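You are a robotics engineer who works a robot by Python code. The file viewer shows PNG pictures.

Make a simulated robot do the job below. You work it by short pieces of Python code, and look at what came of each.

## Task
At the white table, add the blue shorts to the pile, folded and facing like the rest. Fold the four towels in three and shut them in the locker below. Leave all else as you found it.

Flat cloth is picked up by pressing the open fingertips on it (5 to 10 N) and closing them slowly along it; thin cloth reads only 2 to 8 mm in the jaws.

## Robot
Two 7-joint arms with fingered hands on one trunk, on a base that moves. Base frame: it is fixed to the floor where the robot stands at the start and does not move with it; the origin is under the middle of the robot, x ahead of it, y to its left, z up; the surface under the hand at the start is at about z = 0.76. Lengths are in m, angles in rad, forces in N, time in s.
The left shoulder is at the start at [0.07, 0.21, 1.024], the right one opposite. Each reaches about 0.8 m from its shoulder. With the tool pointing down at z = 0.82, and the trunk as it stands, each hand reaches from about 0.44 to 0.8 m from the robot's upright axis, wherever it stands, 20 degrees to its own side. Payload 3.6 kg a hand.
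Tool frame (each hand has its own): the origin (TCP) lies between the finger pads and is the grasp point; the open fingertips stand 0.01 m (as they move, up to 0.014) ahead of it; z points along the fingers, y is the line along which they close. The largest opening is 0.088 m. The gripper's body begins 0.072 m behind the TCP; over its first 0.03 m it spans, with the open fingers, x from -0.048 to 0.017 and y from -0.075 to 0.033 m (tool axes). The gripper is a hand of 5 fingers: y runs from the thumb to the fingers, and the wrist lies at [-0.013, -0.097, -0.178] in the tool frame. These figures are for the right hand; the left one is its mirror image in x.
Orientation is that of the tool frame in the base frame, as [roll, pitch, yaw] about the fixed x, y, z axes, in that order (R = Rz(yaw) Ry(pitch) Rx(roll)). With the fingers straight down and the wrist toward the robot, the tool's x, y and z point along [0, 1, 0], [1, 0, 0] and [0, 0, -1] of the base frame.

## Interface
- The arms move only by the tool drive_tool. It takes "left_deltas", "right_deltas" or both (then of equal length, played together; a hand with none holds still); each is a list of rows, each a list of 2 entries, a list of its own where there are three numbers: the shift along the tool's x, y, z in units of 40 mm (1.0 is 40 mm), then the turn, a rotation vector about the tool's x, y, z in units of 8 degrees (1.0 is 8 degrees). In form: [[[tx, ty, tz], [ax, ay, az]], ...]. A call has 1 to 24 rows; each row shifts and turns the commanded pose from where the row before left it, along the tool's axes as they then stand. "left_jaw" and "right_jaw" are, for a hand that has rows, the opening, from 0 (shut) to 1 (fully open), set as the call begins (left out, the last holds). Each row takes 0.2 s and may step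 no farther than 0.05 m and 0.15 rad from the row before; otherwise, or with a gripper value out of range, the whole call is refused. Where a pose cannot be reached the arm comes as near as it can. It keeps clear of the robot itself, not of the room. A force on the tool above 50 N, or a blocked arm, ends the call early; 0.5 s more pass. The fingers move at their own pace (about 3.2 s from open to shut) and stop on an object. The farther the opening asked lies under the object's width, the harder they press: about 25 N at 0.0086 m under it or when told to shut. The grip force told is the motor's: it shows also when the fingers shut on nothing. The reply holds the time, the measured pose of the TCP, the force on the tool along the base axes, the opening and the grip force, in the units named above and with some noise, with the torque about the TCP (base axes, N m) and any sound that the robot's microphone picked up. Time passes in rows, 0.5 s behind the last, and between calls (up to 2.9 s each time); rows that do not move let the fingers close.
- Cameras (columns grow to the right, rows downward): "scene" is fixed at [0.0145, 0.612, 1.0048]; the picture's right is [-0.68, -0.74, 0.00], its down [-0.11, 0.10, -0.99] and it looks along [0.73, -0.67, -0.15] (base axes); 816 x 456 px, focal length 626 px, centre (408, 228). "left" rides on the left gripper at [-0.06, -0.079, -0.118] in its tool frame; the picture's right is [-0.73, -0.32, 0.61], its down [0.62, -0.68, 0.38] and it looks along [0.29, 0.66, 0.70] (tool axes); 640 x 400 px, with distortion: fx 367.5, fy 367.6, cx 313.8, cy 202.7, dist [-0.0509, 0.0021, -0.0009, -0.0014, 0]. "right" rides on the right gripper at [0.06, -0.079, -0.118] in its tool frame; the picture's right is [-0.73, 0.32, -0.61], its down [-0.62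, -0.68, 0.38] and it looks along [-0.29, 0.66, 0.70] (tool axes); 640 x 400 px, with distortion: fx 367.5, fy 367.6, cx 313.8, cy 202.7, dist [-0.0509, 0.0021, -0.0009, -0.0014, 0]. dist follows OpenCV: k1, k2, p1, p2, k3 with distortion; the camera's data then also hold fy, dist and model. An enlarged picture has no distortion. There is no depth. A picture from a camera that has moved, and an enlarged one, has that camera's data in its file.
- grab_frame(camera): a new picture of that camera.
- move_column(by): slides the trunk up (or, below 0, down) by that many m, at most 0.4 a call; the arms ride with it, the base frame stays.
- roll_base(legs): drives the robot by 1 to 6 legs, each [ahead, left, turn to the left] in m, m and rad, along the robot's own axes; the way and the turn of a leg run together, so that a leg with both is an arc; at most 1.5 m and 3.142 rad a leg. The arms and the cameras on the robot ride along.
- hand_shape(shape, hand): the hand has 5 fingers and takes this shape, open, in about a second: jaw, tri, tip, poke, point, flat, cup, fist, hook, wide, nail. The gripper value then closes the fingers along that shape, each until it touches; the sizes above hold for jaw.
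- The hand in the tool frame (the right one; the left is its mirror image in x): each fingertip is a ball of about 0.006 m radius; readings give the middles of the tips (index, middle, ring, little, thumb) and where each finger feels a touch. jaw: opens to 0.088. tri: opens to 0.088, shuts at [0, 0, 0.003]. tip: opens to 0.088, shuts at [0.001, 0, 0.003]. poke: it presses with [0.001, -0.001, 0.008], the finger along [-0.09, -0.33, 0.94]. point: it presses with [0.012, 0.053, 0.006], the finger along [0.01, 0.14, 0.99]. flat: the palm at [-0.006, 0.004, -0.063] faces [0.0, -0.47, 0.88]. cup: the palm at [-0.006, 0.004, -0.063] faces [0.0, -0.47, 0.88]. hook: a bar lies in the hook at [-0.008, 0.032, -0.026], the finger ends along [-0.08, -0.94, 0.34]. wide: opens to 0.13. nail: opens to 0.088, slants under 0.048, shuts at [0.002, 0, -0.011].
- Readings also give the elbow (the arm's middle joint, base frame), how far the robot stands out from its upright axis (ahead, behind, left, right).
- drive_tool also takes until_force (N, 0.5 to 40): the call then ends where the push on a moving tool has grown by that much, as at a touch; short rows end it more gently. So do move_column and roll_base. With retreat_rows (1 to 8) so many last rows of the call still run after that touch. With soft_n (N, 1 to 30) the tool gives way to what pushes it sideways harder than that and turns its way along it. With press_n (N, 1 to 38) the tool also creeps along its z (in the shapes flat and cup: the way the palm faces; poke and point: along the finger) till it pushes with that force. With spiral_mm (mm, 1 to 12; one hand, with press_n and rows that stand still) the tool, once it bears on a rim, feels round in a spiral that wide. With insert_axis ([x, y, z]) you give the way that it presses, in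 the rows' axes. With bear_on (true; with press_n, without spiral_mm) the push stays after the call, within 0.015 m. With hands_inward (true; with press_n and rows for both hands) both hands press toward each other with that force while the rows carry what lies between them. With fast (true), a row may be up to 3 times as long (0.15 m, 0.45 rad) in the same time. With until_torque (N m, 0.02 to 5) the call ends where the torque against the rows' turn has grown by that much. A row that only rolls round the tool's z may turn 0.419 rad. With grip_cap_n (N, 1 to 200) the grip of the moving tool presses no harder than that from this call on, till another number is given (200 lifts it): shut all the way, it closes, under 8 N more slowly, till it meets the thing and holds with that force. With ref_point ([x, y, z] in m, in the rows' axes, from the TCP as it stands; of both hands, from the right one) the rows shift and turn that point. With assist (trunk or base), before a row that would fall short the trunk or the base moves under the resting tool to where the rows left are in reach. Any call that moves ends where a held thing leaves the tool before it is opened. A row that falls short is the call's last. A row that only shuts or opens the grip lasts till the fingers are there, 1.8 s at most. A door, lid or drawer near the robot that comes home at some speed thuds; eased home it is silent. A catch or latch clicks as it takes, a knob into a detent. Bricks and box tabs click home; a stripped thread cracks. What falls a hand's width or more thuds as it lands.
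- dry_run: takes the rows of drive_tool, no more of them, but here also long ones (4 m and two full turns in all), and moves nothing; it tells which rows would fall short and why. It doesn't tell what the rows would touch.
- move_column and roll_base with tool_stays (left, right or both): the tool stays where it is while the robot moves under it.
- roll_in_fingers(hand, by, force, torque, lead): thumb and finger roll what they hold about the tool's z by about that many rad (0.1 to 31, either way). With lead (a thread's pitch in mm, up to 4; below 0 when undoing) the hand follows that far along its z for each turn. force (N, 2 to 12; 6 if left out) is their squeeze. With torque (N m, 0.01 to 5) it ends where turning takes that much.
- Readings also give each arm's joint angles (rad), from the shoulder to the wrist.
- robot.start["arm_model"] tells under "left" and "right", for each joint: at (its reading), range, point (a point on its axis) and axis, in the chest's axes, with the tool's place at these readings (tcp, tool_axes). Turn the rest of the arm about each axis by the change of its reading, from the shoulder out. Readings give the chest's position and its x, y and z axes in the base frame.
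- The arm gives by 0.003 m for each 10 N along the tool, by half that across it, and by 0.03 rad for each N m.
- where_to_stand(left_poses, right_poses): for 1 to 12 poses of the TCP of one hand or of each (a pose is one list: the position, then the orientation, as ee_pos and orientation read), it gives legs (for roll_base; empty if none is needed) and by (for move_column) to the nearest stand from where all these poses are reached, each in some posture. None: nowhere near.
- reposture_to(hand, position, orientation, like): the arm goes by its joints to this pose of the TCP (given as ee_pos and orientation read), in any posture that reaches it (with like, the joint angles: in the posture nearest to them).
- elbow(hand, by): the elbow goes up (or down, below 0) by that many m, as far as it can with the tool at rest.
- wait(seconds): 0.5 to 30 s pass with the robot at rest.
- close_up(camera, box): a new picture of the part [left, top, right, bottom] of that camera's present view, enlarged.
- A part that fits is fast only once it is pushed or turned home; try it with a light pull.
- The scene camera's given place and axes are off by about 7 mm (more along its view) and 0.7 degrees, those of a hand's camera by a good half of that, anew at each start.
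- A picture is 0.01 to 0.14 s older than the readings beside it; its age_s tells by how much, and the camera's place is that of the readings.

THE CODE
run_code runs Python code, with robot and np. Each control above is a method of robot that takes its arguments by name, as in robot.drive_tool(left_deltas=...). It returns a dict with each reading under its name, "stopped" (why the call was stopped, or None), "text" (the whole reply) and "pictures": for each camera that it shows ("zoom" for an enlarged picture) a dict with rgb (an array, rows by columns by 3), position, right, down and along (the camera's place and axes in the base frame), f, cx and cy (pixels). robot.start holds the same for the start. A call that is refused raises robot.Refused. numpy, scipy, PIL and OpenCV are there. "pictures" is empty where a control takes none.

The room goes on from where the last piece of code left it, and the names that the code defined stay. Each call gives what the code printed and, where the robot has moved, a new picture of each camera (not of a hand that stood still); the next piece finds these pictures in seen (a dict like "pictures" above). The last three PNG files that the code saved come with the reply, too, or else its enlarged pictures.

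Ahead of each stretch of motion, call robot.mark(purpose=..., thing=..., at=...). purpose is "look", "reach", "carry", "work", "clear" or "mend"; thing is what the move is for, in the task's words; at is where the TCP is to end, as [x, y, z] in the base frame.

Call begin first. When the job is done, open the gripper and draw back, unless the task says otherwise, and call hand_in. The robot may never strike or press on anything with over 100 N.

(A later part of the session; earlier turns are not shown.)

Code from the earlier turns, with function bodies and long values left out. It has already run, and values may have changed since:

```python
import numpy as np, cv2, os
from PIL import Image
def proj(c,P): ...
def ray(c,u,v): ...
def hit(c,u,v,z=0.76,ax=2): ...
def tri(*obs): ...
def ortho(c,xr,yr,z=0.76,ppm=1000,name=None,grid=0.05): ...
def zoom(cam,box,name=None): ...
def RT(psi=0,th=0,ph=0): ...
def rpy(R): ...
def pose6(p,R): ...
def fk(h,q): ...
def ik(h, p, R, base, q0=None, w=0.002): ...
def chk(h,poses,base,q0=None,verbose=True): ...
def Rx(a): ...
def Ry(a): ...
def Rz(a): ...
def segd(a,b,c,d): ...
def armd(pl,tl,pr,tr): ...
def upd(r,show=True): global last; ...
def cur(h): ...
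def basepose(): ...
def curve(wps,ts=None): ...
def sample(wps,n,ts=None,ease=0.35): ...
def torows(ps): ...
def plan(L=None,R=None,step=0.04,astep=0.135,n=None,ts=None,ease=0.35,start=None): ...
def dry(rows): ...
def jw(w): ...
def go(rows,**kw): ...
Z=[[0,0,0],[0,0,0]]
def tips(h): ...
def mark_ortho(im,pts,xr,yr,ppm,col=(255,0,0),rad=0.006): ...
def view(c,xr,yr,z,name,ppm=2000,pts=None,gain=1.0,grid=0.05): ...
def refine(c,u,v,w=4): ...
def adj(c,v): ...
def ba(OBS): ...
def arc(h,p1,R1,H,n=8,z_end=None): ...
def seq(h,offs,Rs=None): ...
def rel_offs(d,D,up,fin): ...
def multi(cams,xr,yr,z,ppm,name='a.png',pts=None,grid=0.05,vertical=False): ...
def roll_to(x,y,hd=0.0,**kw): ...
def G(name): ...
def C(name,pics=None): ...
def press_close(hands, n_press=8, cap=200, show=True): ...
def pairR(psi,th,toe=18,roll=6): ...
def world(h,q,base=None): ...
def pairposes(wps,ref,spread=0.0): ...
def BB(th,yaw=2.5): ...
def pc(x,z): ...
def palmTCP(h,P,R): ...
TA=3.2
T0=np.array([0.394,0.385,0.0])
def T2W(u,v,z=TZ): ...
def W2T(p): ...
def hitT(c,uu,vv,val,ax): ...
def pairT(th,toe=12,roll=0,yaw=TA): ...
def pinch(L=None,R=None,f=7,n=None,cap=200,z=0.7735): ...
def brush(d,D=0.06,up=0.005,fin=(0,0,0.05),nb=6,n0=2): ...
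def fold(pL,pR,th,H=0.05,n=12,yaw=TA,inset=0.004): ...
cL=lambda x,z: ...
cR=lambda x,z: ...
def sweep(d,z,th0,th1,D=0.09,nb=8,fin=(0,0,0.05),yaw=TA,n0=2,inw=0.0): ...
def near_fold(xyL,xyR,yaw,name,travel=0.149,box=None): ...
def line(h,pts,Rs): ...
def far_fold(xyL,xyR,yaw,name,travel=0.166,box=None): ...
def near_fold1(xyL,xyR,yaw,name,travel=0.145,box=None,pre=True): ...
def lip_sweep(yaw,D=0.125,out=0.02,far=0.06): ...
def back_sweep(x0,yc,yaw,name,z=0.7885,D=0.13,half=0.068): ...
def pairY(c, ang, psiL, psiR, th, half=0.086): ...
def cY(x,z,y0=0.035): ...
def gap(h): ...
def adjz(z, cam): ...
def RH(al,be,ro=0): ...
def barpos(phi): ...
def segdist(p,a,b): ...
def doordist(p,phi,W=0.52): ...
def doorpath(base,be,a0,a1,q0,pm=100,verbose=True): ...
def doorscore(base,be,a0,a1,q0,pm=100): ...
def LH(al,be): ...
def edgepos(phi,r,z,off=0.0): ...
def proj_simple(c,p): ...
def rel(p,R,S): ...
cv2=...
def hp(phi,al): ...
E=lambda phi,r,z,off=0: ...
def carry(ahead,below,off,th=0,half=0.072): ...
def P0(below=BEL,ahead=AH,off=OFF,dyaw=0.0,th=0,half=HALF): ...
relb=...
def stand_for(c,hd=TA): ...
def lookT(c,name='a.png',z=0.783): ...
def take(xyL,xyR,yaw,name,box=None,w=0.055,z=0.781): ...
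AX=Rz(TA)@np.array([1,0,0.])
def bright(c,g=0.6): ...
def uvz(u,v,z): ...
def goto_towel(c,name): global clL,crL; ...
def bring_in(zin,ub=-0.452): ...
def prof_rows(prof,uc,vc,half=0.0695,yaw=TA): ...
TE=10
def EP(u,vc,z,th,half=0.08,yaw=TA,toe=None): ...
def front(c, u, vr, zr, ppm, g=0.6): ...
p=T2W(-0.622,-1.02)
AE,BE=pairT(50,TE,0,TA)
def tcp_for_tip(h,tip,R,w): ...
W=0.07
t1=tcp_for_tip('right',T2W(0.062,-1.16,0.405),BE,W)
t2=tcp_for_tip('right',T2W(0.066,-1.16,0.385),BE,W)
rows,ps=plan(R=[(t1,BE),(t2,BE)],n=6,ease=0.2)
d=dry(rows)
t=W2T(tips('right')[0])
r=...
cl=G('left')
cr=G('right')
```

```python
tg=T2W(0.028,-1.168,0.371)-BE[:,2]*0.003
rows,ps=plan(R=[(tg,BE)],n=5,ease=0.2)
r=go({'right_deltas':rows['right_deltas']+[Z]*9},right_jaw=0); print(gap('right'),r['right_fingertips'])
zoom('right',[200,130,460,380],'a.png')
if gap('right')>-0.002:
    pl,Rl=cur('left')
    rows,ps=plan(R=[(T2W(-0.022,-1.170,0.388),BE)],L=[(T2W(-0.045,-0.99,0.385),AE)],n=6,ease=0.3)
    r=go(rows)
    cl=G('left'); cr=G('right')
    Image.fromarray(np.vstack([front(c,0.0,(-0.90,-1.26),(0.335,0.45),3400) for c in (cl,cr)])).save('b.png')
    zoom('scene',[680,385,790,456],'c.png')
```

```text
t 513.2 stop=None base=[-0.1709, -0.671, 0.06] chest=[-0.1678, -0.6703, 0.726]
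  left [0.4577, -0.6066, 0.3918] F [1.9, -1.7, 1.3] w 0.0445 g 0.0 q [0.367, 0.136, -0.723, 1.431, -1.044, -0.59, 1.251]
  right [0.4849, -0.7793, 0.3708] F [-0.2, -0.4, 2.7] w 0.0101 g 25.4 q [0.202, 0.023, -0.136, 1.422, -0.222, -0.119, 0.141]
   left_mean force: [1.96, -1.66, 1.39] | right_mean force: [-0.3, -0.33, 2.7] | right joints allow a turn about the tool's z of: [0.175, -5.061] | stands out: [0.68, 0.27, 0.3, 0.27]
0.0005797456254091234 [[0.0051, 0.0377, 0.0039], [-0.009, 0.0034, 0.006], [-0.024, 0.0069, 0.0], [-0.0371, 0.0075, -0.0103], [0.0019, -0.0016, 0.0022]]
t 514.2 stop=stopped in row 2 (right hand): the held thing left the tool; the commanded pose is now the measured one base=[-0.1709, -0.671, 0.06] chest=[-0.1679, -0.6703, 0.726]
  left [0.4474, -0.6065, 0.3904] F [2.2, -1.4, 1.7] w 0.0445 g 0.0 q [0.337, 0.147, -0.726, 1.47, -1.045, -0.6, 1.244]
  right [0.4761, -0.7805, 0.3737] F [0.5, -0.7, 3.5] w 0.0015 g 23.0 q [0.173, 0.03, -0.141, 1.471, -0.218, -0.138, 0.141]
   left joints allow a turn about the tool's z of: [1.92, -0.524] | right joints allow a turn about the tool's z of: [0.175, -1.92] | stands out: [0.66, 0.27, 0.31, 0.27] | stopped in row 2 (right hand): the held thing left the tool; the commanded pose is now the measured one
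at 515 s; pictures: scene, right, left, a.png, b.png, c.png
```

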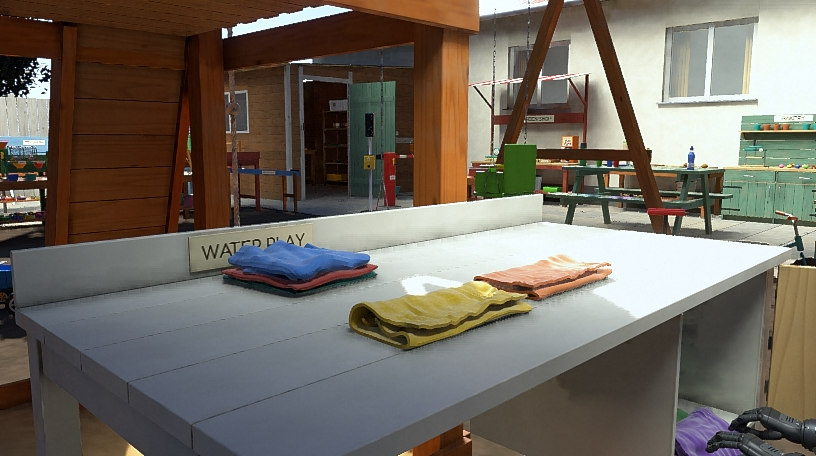

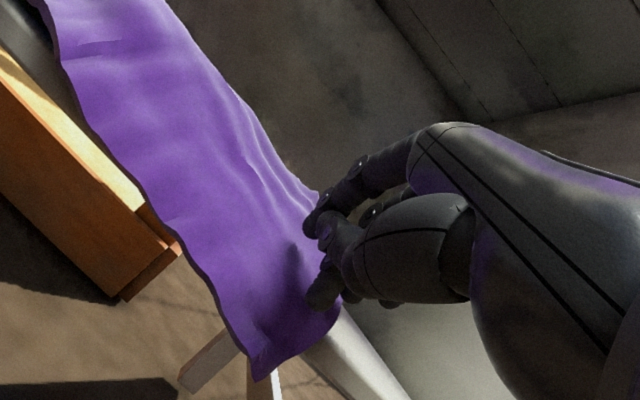

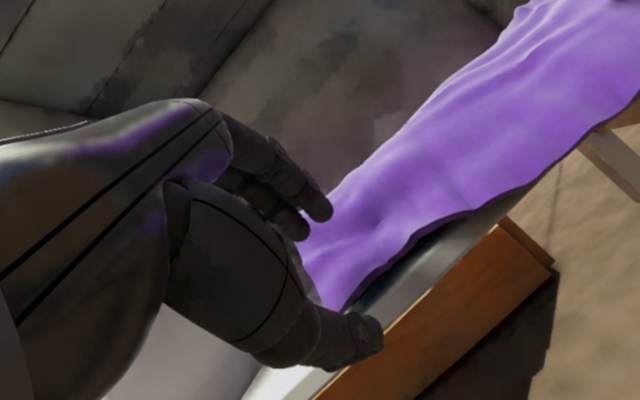

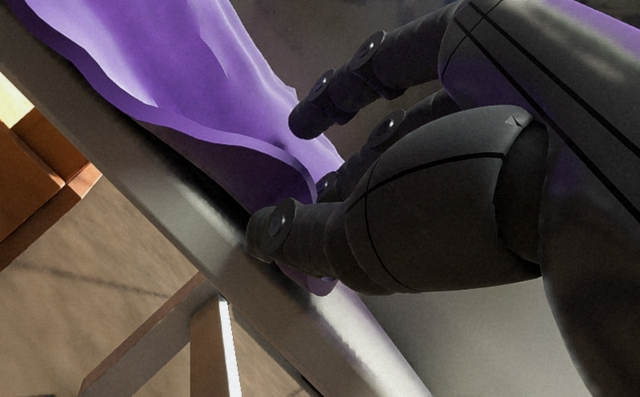

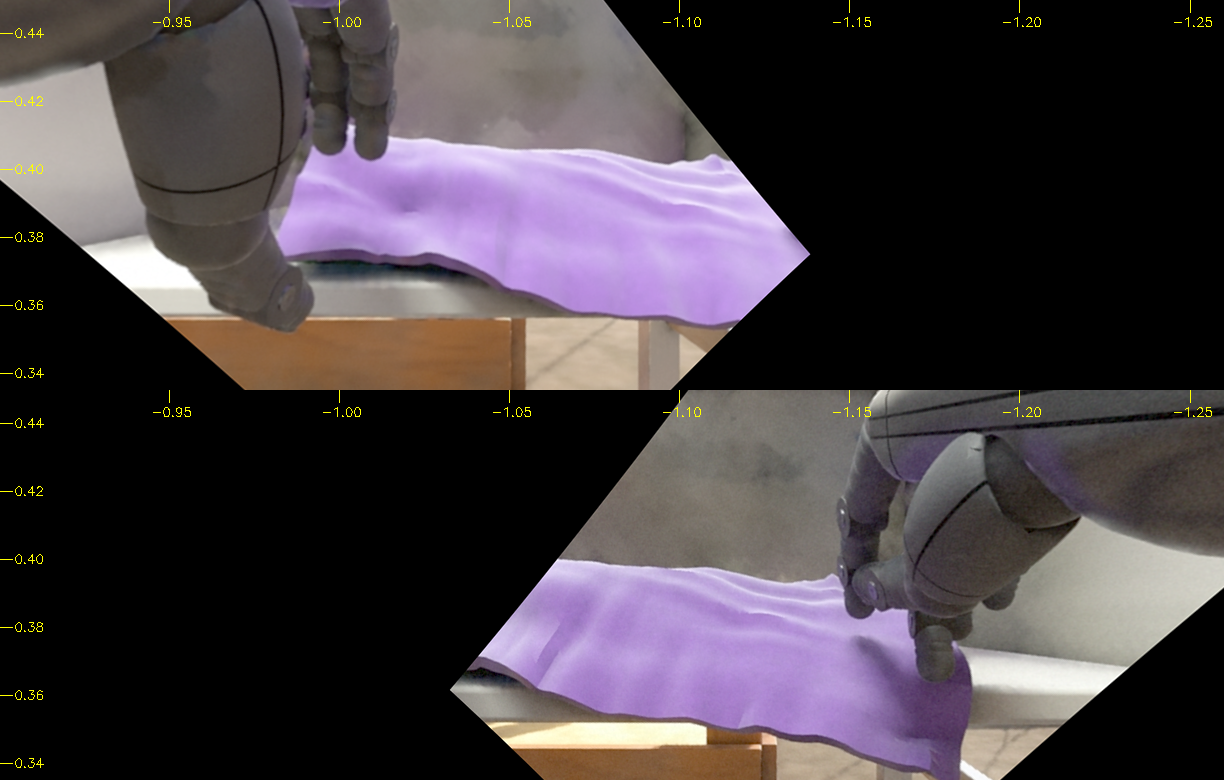

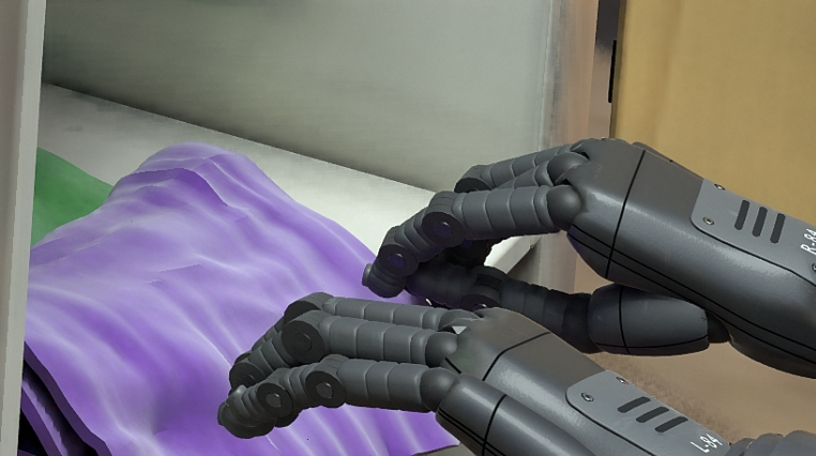

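```python
A70,B70=pairT(70,TE,0,TA)
def tcp_for_thumb(tip,R,w): return np.array(tip)-R@np.array([0,-(w/2+0.006),0.003])
pr,Rr=cur('right')
w1=(pr-AX*0.035+[0,0,0.006],pairT(55,TE,0,TA)[1])
w2=(tcp_for_thumb(T2W(-0.035,-1.160,0.335),B70,0.06),pairT(66,TE,0,TA)[1])
w3=(tcp_for_thumb(T2W(-0.015,-1.160,0.320),B70,0.06),B70)
rows,ps=plan(R=[w1,w2,w3],n=11,ts=[0,0.3,0.75,1],ease=0.2)
d=dry(rows)
if 'every row is in reach' in d['text']:
    r=go(rows,right_jaw=jw(0.06)); print([W2T(t).round(4) for t in tips('right')],relb(r['right_elbow']))
    cl=G('left'); cr=G('right')
    Image.fromarray(np.vstack([front(c,0.005,(-0.90,-1.26),(0.30,0.42),3400) for c in (cl,cr)])).save('b.png')
```

```text
dry 11 every row is in reach
right fingertips at the last pose, as now bent (base frame): [[0.463, -0.757, 0.375], [0.452, -0.776, 0.352], [0.458, -0.788, 0.365], [0.45, -0.801, 0.373], [0.451, -0.761, 0.372]]
t 517.4 stop=None base=[-0.1709, -0.671, 0.06] chest=[-0.1679, -0.6702, 0.7257]
  left [0.4474, -0.6064, 0.3903] F [2.0, -1.4, 1.8] w 0.0445 g 0.2 q [0.337, 0.147, -0.724, 1.471, -1.045, -0.6, 1.243]
  right [0.4522, -0.7672, 0.3543] F [-0.1, -0.5, 3.8] w 0.0611 g 0.0 q [0.138, -0.049, -0.093, 1.187, -0.035, 0.532, -0.176]
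   right joints allow a turn about the tool's z of: [0.175, -4.014] | stands out: [0.65, 0.27, 0.31, 0.27]
[array([ 0.008, -1.142,  0.386]), array([ 0.009, -1.157,  0.388]), array([ 0.008, -1.17 ,  0.392]), array([-0.002, -1.181,  0.398]), array([-0.016, -1.161,  0.319])] [ 0.143 -0.192 -0.3  ]
at 517 s; pictures: scene, right, b.png
```

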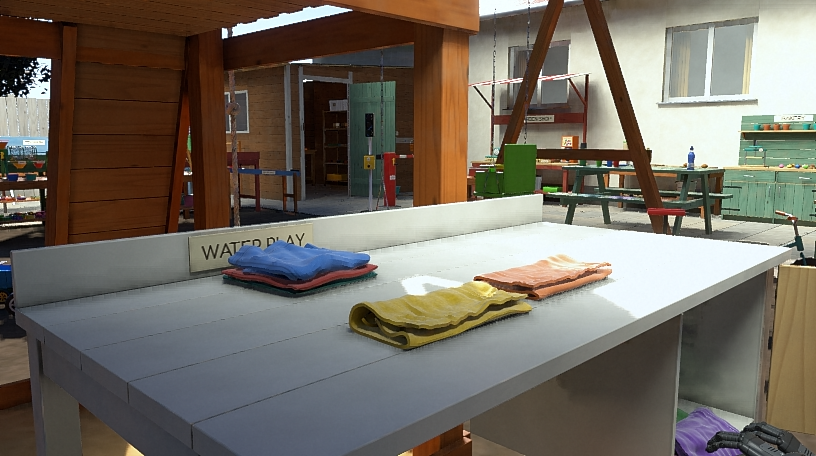

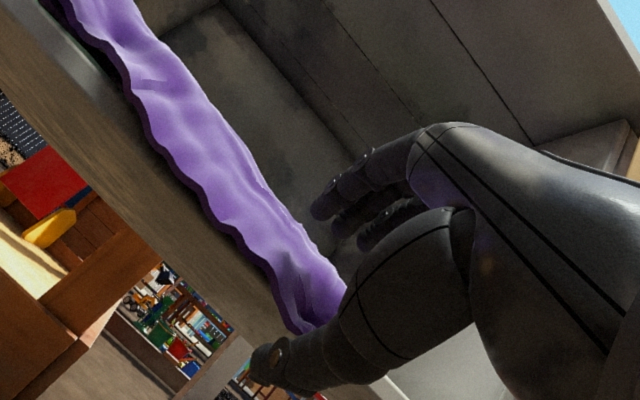

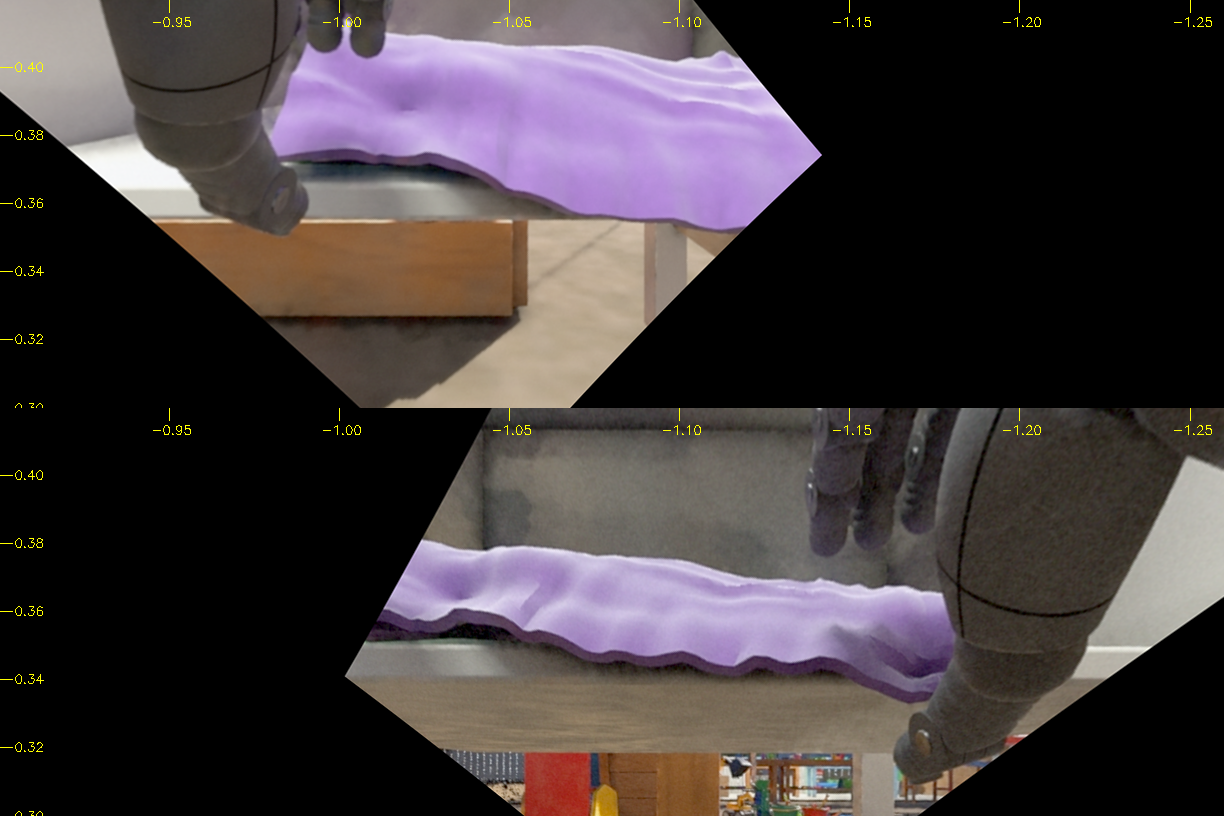

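```python
ws=[(tcp_for_thumb(T2W(u,-1.163,z),B70,0.06),B70) for u,z in ((0.005,0.320),(0.017,0.327),(0.015,0.340))]
rows,ps=plan(R=ws,n=6,ease=0.2)
r=go(rows); print([l for l in r['text'].split('\n') if 'touch' in l])
zoom('right',[200,150,460,400],'a.png')
r=go({'right_deltas':[Z]*11},right_jaw=0); print(gap('right'),r['right_fingertips'])
zoom('right',[200,150,460,400],'b.png')
```

```text
t 519.0 stop=None base=[-0.1709, -0.671, 0.06] chest=[-0.1678, -0.6702, 0.7261]
  left [0.4475, -0.6063, 0.3902] F [2.2, -1.5, 1.5] w 0.0445 g 0.1 q [0.337, 0.147, -0.724, 1.47, -1.047, -0.6, 1.244]
  right [0.4833, -0.7686, 0.3741] F [0.1, -0.6, 4.1] w 0.0611 g 0.1 q [0.23, -0.024, -0.12, 1.143, 0.038, 0.485, -0.209]
   right joints allow a turn about the tool's z of: [0.175, -2.269] | stands out: [0.67, 0.27, 0.31, 0.27]
[]
t 524.0 stop=None base=[-0.1709, -0.671, 0.06] chest=[-0.1678, -0.6702, 0.7261]
  left [0.4475, -0.6063, 0.3902] F [2.1, -1.6, 1.6] w 0.0445 g 0.1 q [0.337, 0.147, -0.724, 1.47, -1.047, -0.6, 1.244]
  right [0.4831, -0.7685, 0.3739] F [0.0, -0.2, 4.0] w 0.0 g 24.9 q [0.229, -0.024, -0.12, 1.143, 0.038, 0.487, -0.209]
   left_mean force: [2.18, -1.57, 1.67] | right_mean force: [-0.06, -0.44, 4.18] | right joints allow a turn about the tool's z of: [0.175, -2.269] | stands out: [0.66, 0.27, 0.31, 0.27]
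-0.0011473505538969891 [[0.0058, 0.0023, 0.0025], [-0.0096, 0.0025, 0.0052], [-0.0233, -0.0022, 0.0006], [-0.0364, -0.0006, -0.0106], [-0.0009, -0.006, 0.0045]]
at 524 s; pictures: scene, right, a.png, b.png
```

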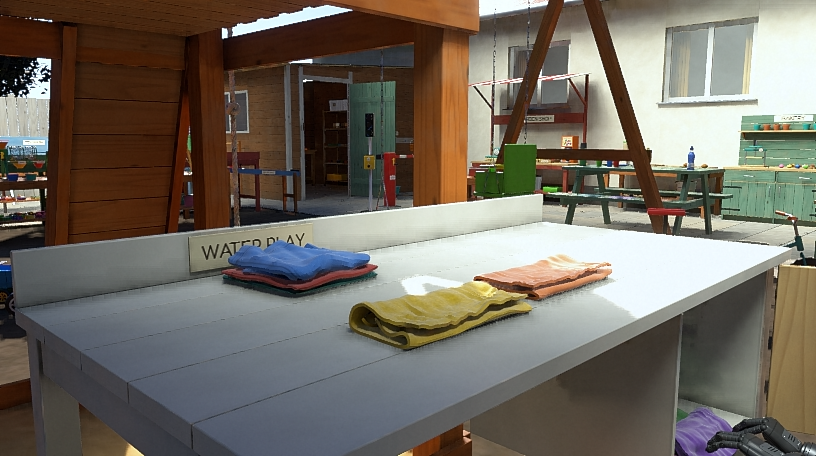

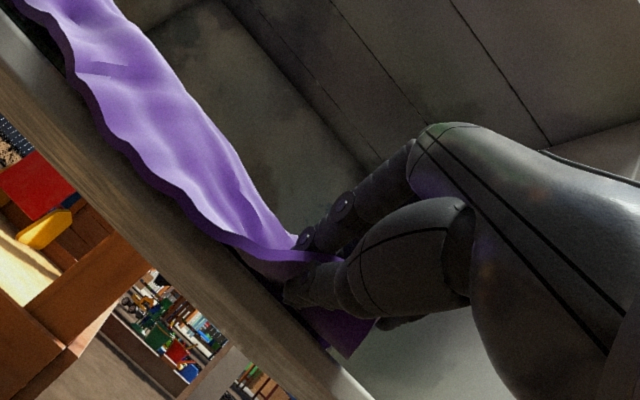

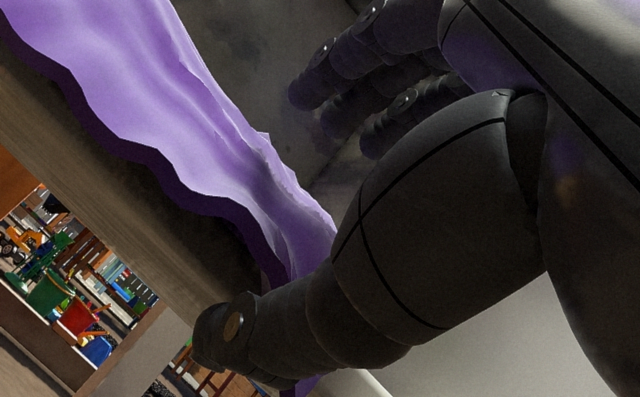

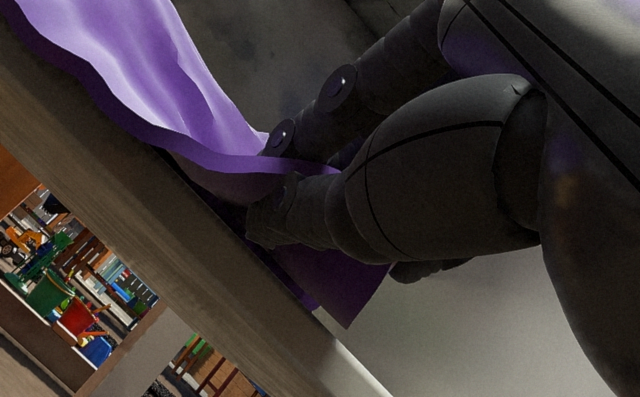

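```python
A65,B65=pairT(65,TE,0,TA)
rows,ps=plan(R=[(T2W(-0.03,-1.166,0.392),B65)],L=[(T2W(-0.055,-0.99,0.375),A65)],n=6,ease=0.3)
d=dry(rows)
if 'every row is in reach' in d['text']:
    r=go(rows,left_jaw=jw(0.05)); print(gap('right'))
    cl=G('left'); cr=G('right')
    Image.fromarray(np.vstack([front(c,0.0,(-0.90,-1.26),(0.32,0.44),3400) for c in (cl,cr)])).save('b.png')
    zs=adjz(zoom('scene',[680,385,790,456],'c.png'),'scene')
```

```text
dry 6 every row is in reach
left fingertips at the last pose, as now bent (base frame): [[0.409, -0.616, 0.398], [0.409, -0.602, 0.4], [0.407, -0.589, 0.404], [0.399, -0.577, 0.412], [0.384, -0.603, 0.347]]
right fingertips at the last pose, as now bent (base frame): [[0.432, -0.775, 0.392], [0.436, -0.79, 0.394], [0.431, -0.804, 0.394], [0.425, -0.817, 0.402], [0.43, -0.783, 0.385]]
t 525.7 stop=None base=[-0.1709, -0.671, 0.06] chest=[-0.1682, -0.6702, 0.7257]
  left [0.3943, -0.6071, 0.375] F [2.9, -1.5, 1.5] w 0.05 g 0.2 q [0.253, 0.237, -0.895, 1.44, -1.669, -0.778, 1.834]
  right [0.429, -0.7812, 0.3926] F [0.4, -0.3, 4.0] w 0.0 g 25.1 q [0.005, 0.002, -0.112, 1.543, 0.047, 0.229, -0.204]
   left joints allow a turn about the tool's z of: [4.189, -1.047] | right joints allow a turn about the tool's z of: [0.175, -4.189] | stands out: [0.6, 0.27, 0.34, 0.27]
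-0.0011473505538969891
at 527 s; pictures: scene, right, left, b.png, c.png
```

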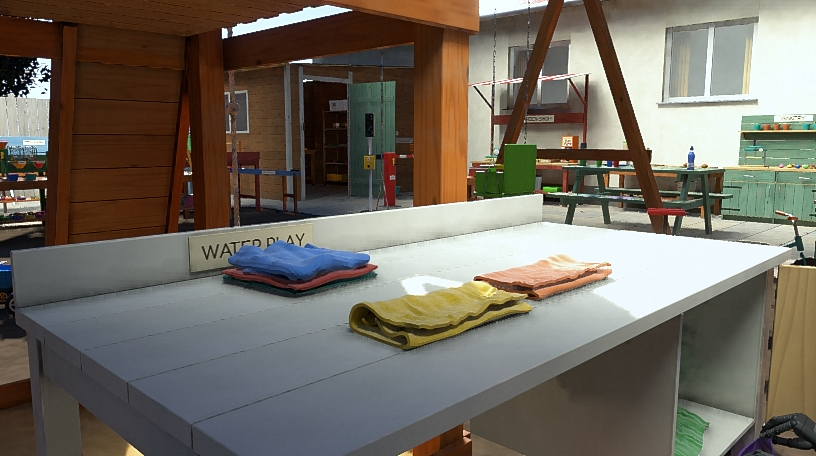

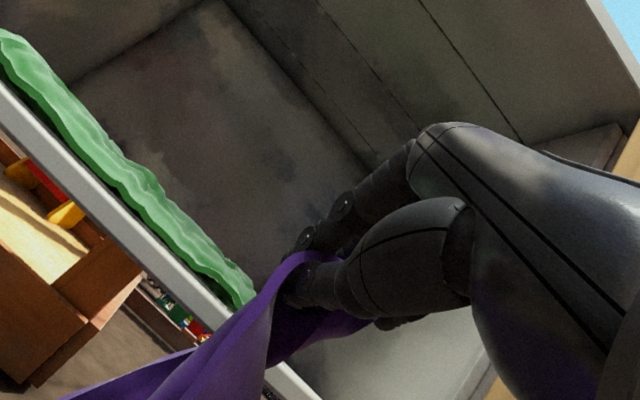

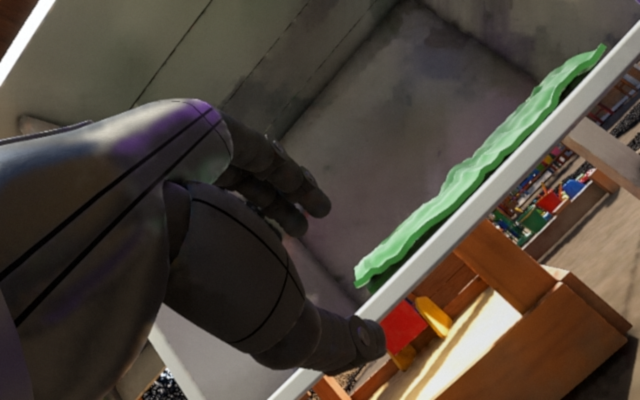

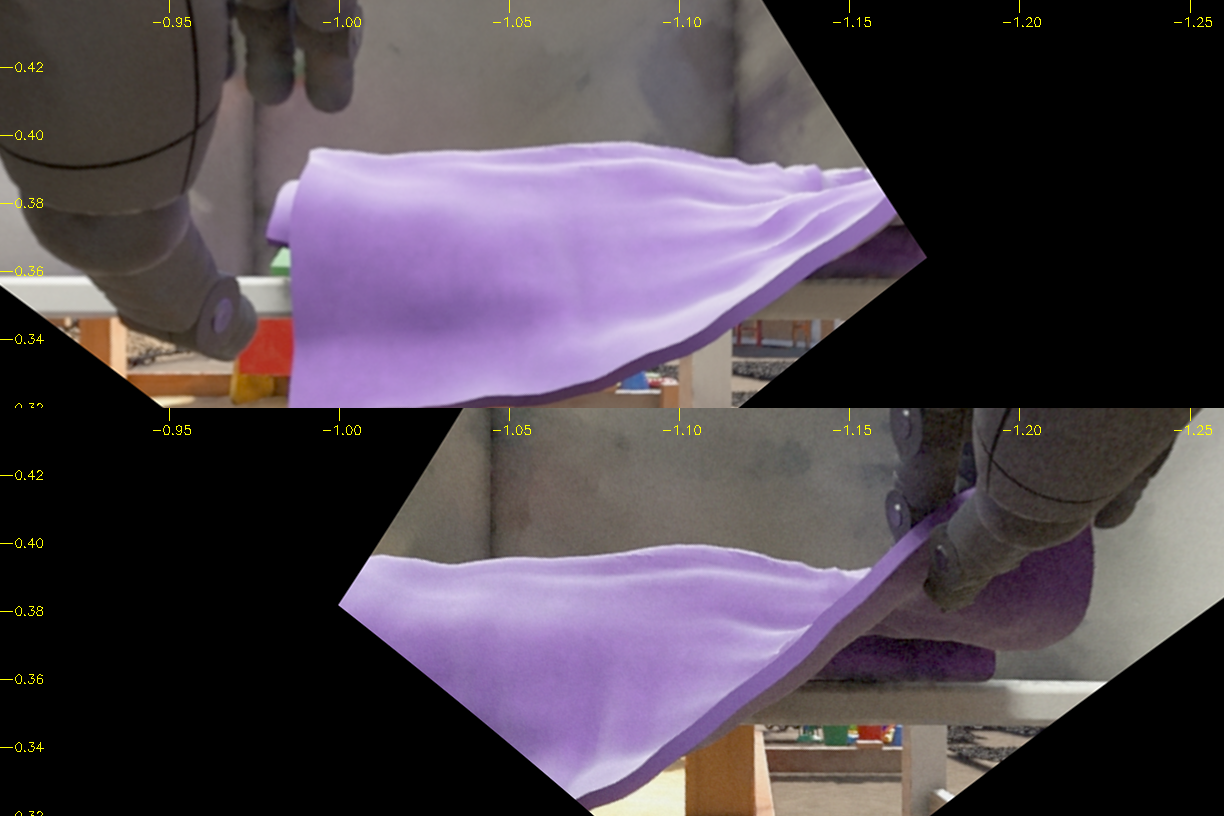

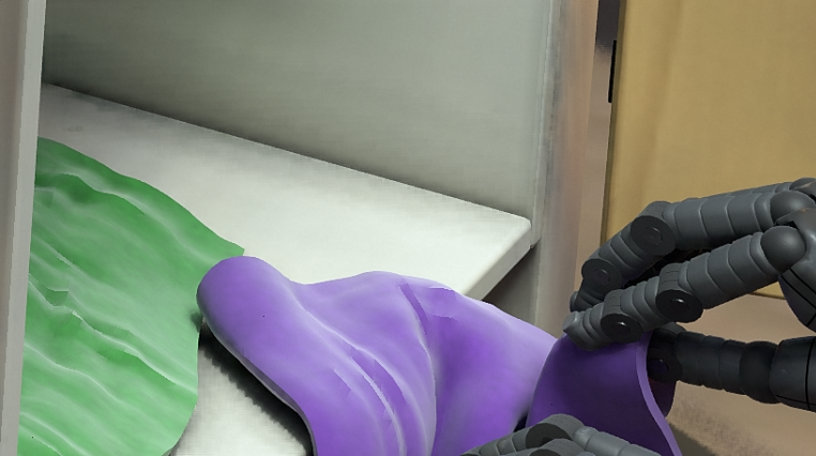

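```python
A50,B50=pairT(50,TE,0,TA)
rows,ps=plan(R=[(T2W(-0.06,-1.166,0.45),pairT(60,TE,0,TA)[1]),(T2W(-0.085,-1.15,0.55),B50)],L=[(T2W(-0.09,-0.95,0.42),pairT(60,TE,0,TA)[0]),(T2W(-0.11,-0.90,0.48),A50)],step=0.035,ease=0.3)
d=dry(rows)
if 'every row is in reach' in d['text']:
    robot.mark(purpose='mend',thing='purple towel',at=list(map(float,T2W(0.2,-1.15,1.21))))
    r=go(rows); print(gap('right'))
    clG=G('left'); crG=G('right')
    if not r['stopped']:
        r=upd(robot.move_column(by=0.4))
        print(r['trunk travel left (down, up)'],gap('right'))
        Image.fromarray(np.hstack([bright(clG)['rgb'],bright(crG)['rgb']])).save('a.png')
```

```text
dry 6 every row is in reach
left fingertips at the last pose, as now bent (base frame): [[0.356, -0.529, 0.501], [0.356, -0.514, 0.503], [0.355, -0.502, 0.506], [0.349, -0.489, 0.516], [0.316, -0.516, 0.454]]
right fingertips at the last pose, as now bent (base frame): [[0.376, -0.762, 0.548], [0.381, -0.777, 0.55], [0.376, -0.791, 0.551], [0.372, -0.804, 0.561], [0.373, -0.77, 0.542]]
t 532.1 stop=None base=[-0.1709, -0.671, 0.06] chest=[-0.1683, -0.6699, 0.726]
  left [0.3342, -0.5205, 0.4794] F [1.8, -1.3, 1.1] w 0.05 g 0.1 q [0.124, 0.586, -0.691, 2.196, -0.691, -0.855, 1.012]
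  right [0.3733, -0.768, 0.5495] F [-0.4, 0.3, 2.3] w 0.0 g 24.8 q [0.035, 0.035, -0.209, 2.276, -0.143, -0.799, 0.016]
   left joints allow a turn about the tool's z of: [4.363, -1.222] | right joints allow a turn about the tool's z of: [0.175, -4.712] | stands out: [0.55, 0.27, 0.44, 0.27]
-0.002086877383992467
t 537.7 stop=None base=[-0.1709, -0.671, 0.06] chest=[-0.1676, -0.6697, 1.1259]
  left [0.3337, -0.5202, 0.8786] F [1.6, -1.7, 0.8] w 0.05 g 0.0 q [0.122, 0.59, -0.695, 2.197, -0.695, -0.859, 1.018]
  right [0.3741, -0.7679, 0.9481] F [0.5, -0.3, 3.1] w 0.0 g 25.2 q [0.033, 0.037, -0.209, 2.272, -0.143, -0.794, 0.019]
   stands out: [0.55, 0.27, 0.44, 0.27]
[-0.662, 0.278] -0.002086877383992467
at 538 s; pictures: scene, right, left, a.png
```

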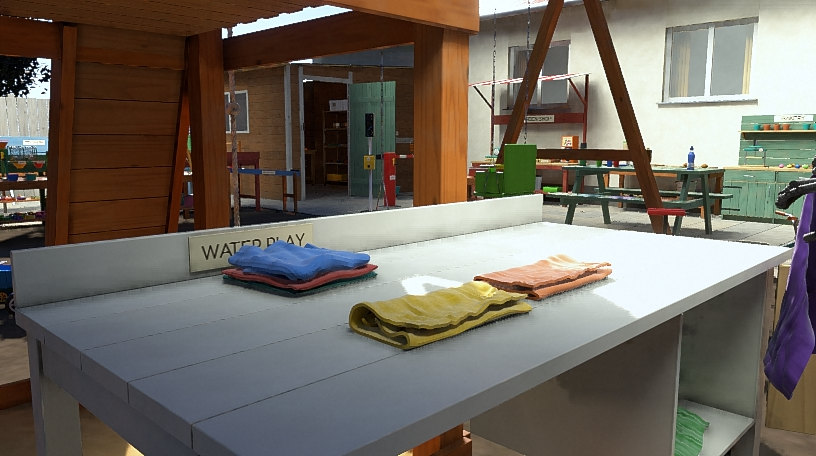

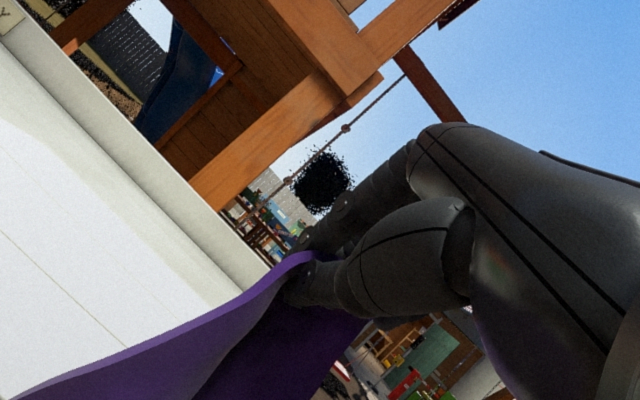

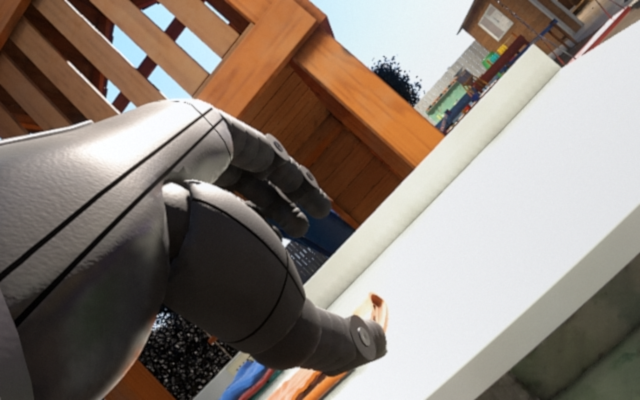

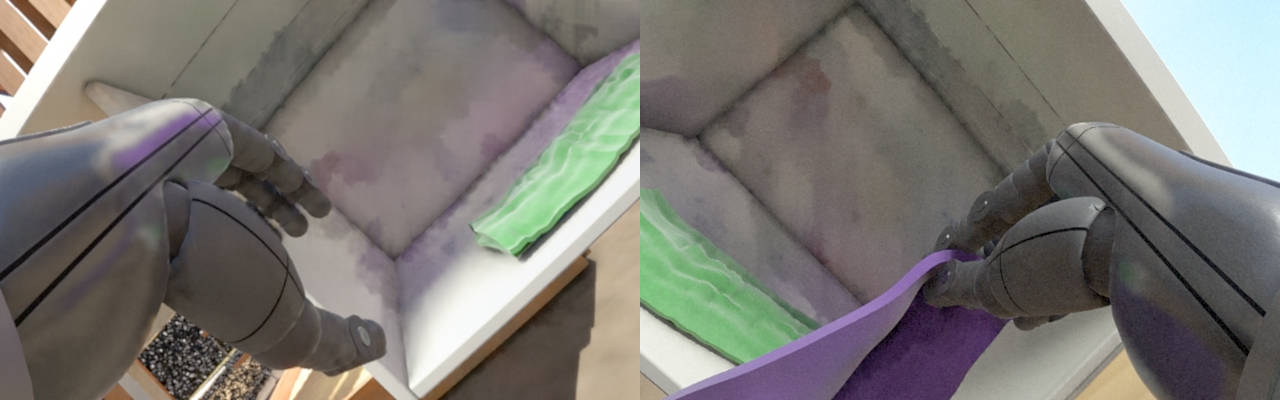

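```python
r=upd(robot.move_column(by=0.255))
zoom('scene',[700,90,816,290],'a.png')
if not r['stopped']:
    p=T2W(-0.36,-1.0); r=roll_to(p[0],p[1],np.radians(TA))
    r=upd(robot.wait(seconds=0.8)); print(gap('right'))
    cs=G('scene'); cl=G('left'); cr=G('right')
    zs=adjz(zoom('scene',[560,20,760,270],'b.png'),'scene')
```

```text
t 543.1 stop=None base=[-0.1709, -0.671, 0.06] chest=[-0.1669, -0.6694, 1.3808]
  left [0.3347, -0.5198, 1.1337] F [1.9, -1.8, 0.7] w 0.05 g 0.1 q [0.122, 0.588, -0.693, 2.197, -0.693, -0.857, 1.016]
  right [0.3747, -0.7677, 1.2033] F [0.3, -0.2, 3.0] w 0.0 g 24.7 q [0.033, 0.037, -0.209, 2.274, -0.143, -0.796, 0.019]
   stands out: [0.55, 0.27, 0.44, 0.27]
t 546.3 stop=None base=[0.0901, -0.6323, 0.051] chest=[0.0921, -0.6327, 1.3808]
  left [0.5945, -0.4858, 1.1347] F [1.8, -0.8, 0.8] w 0.05 g 0.0 q [0.122, 0.59, -0.693, 2.201, -0.691, -0.859, 1.014]
  right [0.6331, -0.7341, 1.2043] F [0.5, 0.0, 3.3] w 0.0 g 24.6 q [0.033, 0.037, -0.209, 2.276, -0.143, -0.798, 0.019]
   stands out: [0.55, 0.27, 0.44, 0.27]
t 547.2 stop=None base=[0.0901, -0.6324, 0.051] chest=[0.0932, -0.6326, 1.3807]
  left [0.5956, -0.4857, 1.1343] F [2.0, -1.3, 1.1] w 0.05 g 0.1 q [0.124, 0.59, -0.693, 2.199, -0.691, -0.859, 1.014]
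  right [0.6342, -0.734, 1.2039] F [0.4, -0.2, 2.9] w 0.0 g 25.0 q [0.035, 0.037, -0.209, 2.274, -0.143, -0.798, 0.019]
   left_mean force: [2.11, -1.28, 0.87] | right_mean force: [0.51, -0.09, 3.08] | stands out: [0.55, 0.27, 0.44, 0.27]
-0.002086877383992467
at 548 s; pictures: scene, right, left, a.png, b.png
```

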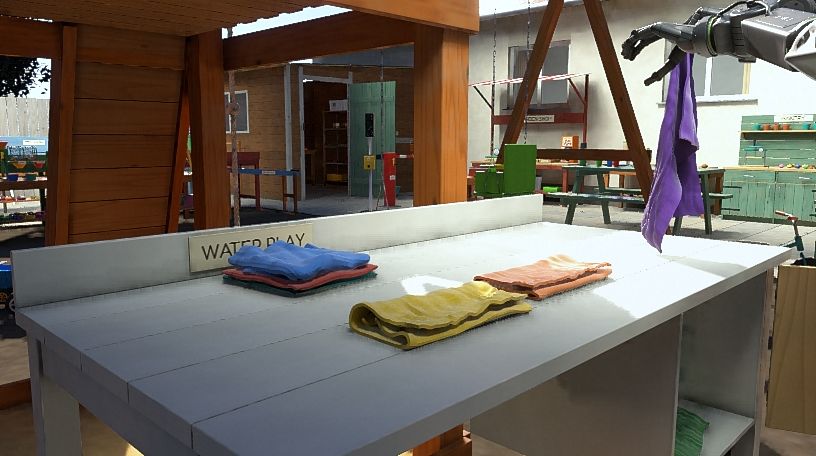

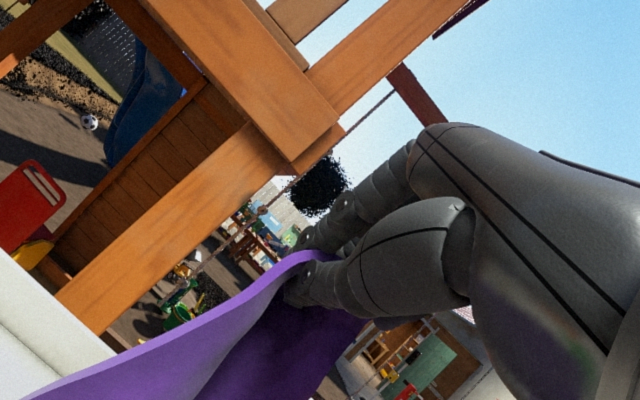

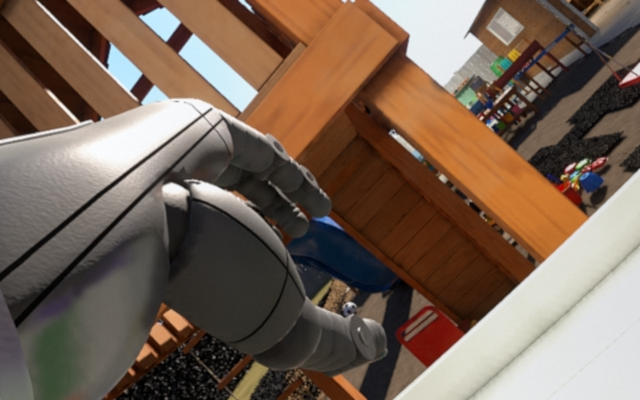

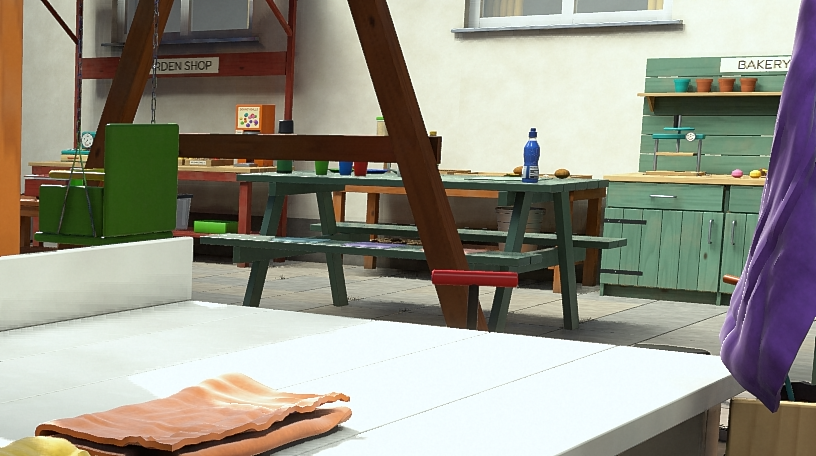

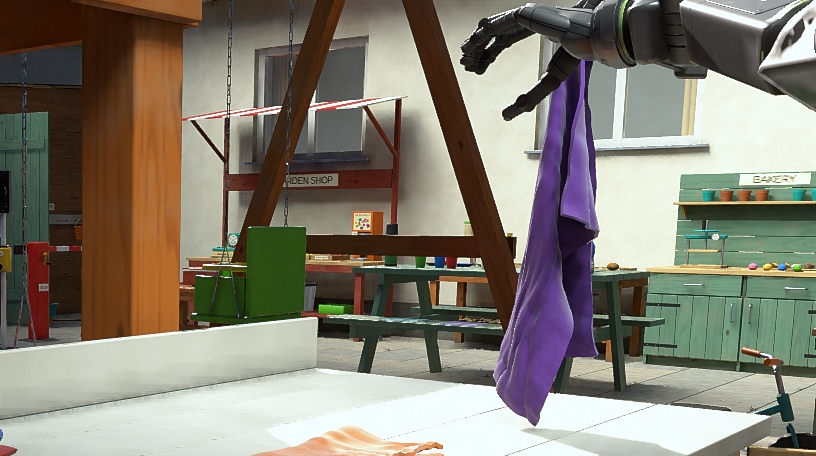

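```python
zs=adjz(zoom('scene',[640,100,730,190],'a.png'),'scene'); zs2=adjz(zoom('scene',[630,10,740,130],'b.png'),'scene')
zr=adjz(zoom('right',[0,220,400,400],'c.png'),'right')
for px in [(400,30),(430,250)]: print(hit(zs,*px,-0.70,1))
```

```text
[ 0.611 -0.7    1.07 ]
[ 0.593 -0.7    0.981]
at 552 s; pictures: a.png, b.png, c.png
```

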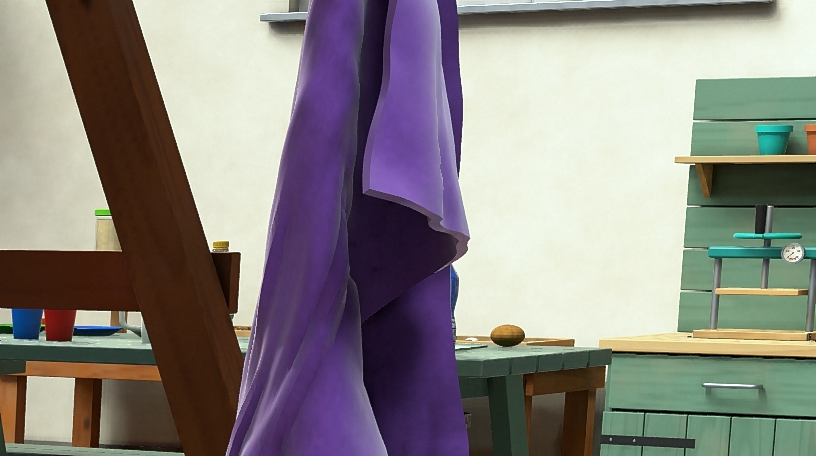

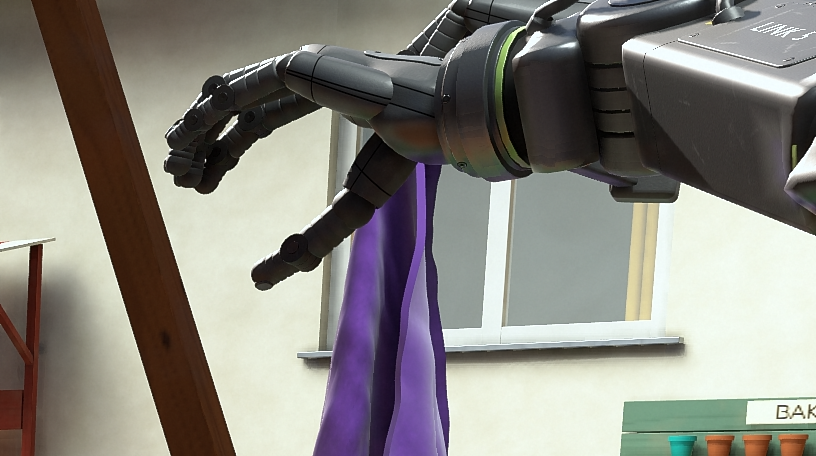

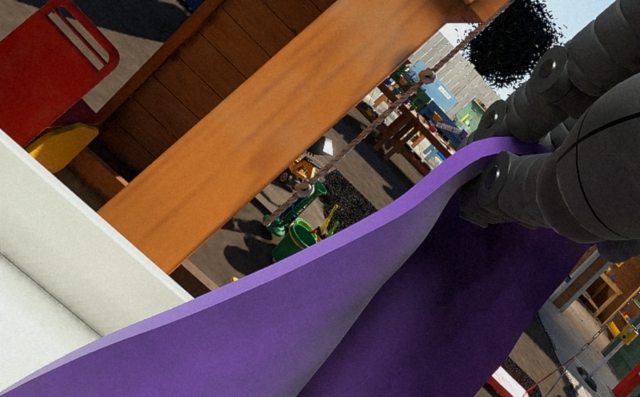

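```python
def edge_match(cA,pts,cB,poly,n=200):
    poly=np.array(poly,float); s=np.linspace(0,len(poly)-1,n); P=np.stack([np.interp(s,np.arange(len(poly)),poly[:,k]) for k in (0,1)],1)
    for u,v in pts:
        best=min((tri((cA,u,v),(cB,*q)) for q in P),key=lambda t:t[1][0]); print((u,v),best[0].round(4),round(best[1][0],4))
edge_match(zr,[(300,252),(190,305),(60,365),(5,392)],zs2,[(422,100),(420,170),(418,230),(402,320),(390,420),(386,455)])
for px in [(365,190),(400,200),(440,225),(468,243),(450,265),(365,320),(390,20),(375,120)]:
    print(px,[hit(zs,*px,y,1).round(3) for y in (-0.66,-0.70)])
```

```text
(300, 252) [ 0.613 -0.713  1.162] 0.0001
(190, 305) [ 0.609 -0.705  1.14 ] 0.0001
(60, 365) [ 0.608 -0.696  1.116] 0.0
(5, 392) [ 0.607 -0.693  1.106] 0.0001
(365, 190) [array([ 0.603, -0.66 ,  1.005]), array([ 0.621, -0.7  ,  1.005])]
(400, 200) [array([ 0.589, -0.66 ,  1.001]), array([ 0.607, -0.7  ,  1.001])]
(440, 225) [array([ 0.573, -0.66 ,  0.992]), array([ 0.59 , -0.7  ,  0.991])]
(468, 243) [array([ 0.561, -0.66 ,  0.985]), array([ 0.578, -0.7  ,  0.984])]
(450, 265) [array([ 0.568, -0.66 ,  0.976]), array([ 0.585, -0.7  ,  0.975])]
(365, 320) [array([ 0.6  , -0.66 ,  0.954]), array([ 0.618, -0.7  ,  0.952])]
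(390, 20) [array([ 0.597, -0.66 ,  1.072]), array([ 0.615, -0.7  ,  1.074])]
(375, 120) [array([ 0.601, -0.66 ,  1.033]), array([ 0.619, -0.7  ,  1.034])]
at 552 s; pictures: none, as the robot has not moved
```

```python
RG=LH(-85,22)
pl,Rl=cur('left')
rows,ps=plan(L=[([0.615,-0.565,1.06],RG)],step=0.03,astep=0.14,ease=0.3)
d=dry(rows)
if 'every row is in reach' in d['text']:
    robot.mark(purpose='mend',thing='purple towel',at=[0.59,-0.68,1.03])
    r=go(rows,left_jaw=jw(0.04)); print(r['left_elbow'])
    cl=G('left'); zl=adjz(zoom('left',[280,120,640,400],'a.png'),'left'); zs=adjz(zoom('scene',[640,100,730,190],'b.png'),'scene')
```

```text
dry 13 every row is in reach
left fingertips at the last pose, as now bent (base frame): [[0.645, -0.567, 1.064], [0.645, -0.561, 1.05], [0.644, -0.554, 1.039], [0.645, -0.539, 1.031], [0.583, -0.57, 1.059]]
t 555.5 stop=None base=[0.0901, -0.6324, 0.051] chest=[0.0937, -0.6323, 1.3812]
  left [0.6145, -0.5649, 1.0605] F [1.3, -0.1, 1.6] w 0.0401 g 0.1 q [0.607, 0.756, -1.127, 1.691, 0.965, -0.113, 1.246]
  right [0.6341, -0.7338, 1.204] F [0.3, -0.5, 3.2] w 0.0 g 25.2 q [0.031, 0.037, -0.209, 2.276, -0.143, -0.798, 0.019]
   left joints allow a turn about the tool's z of: [1.571, -2.443] | stands out: [0.58, 0.27, 0.48, 0.27]
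[0.286, -0.22, 1.191]
at 556 s; pictures: scene, left, a.png, b.png
```

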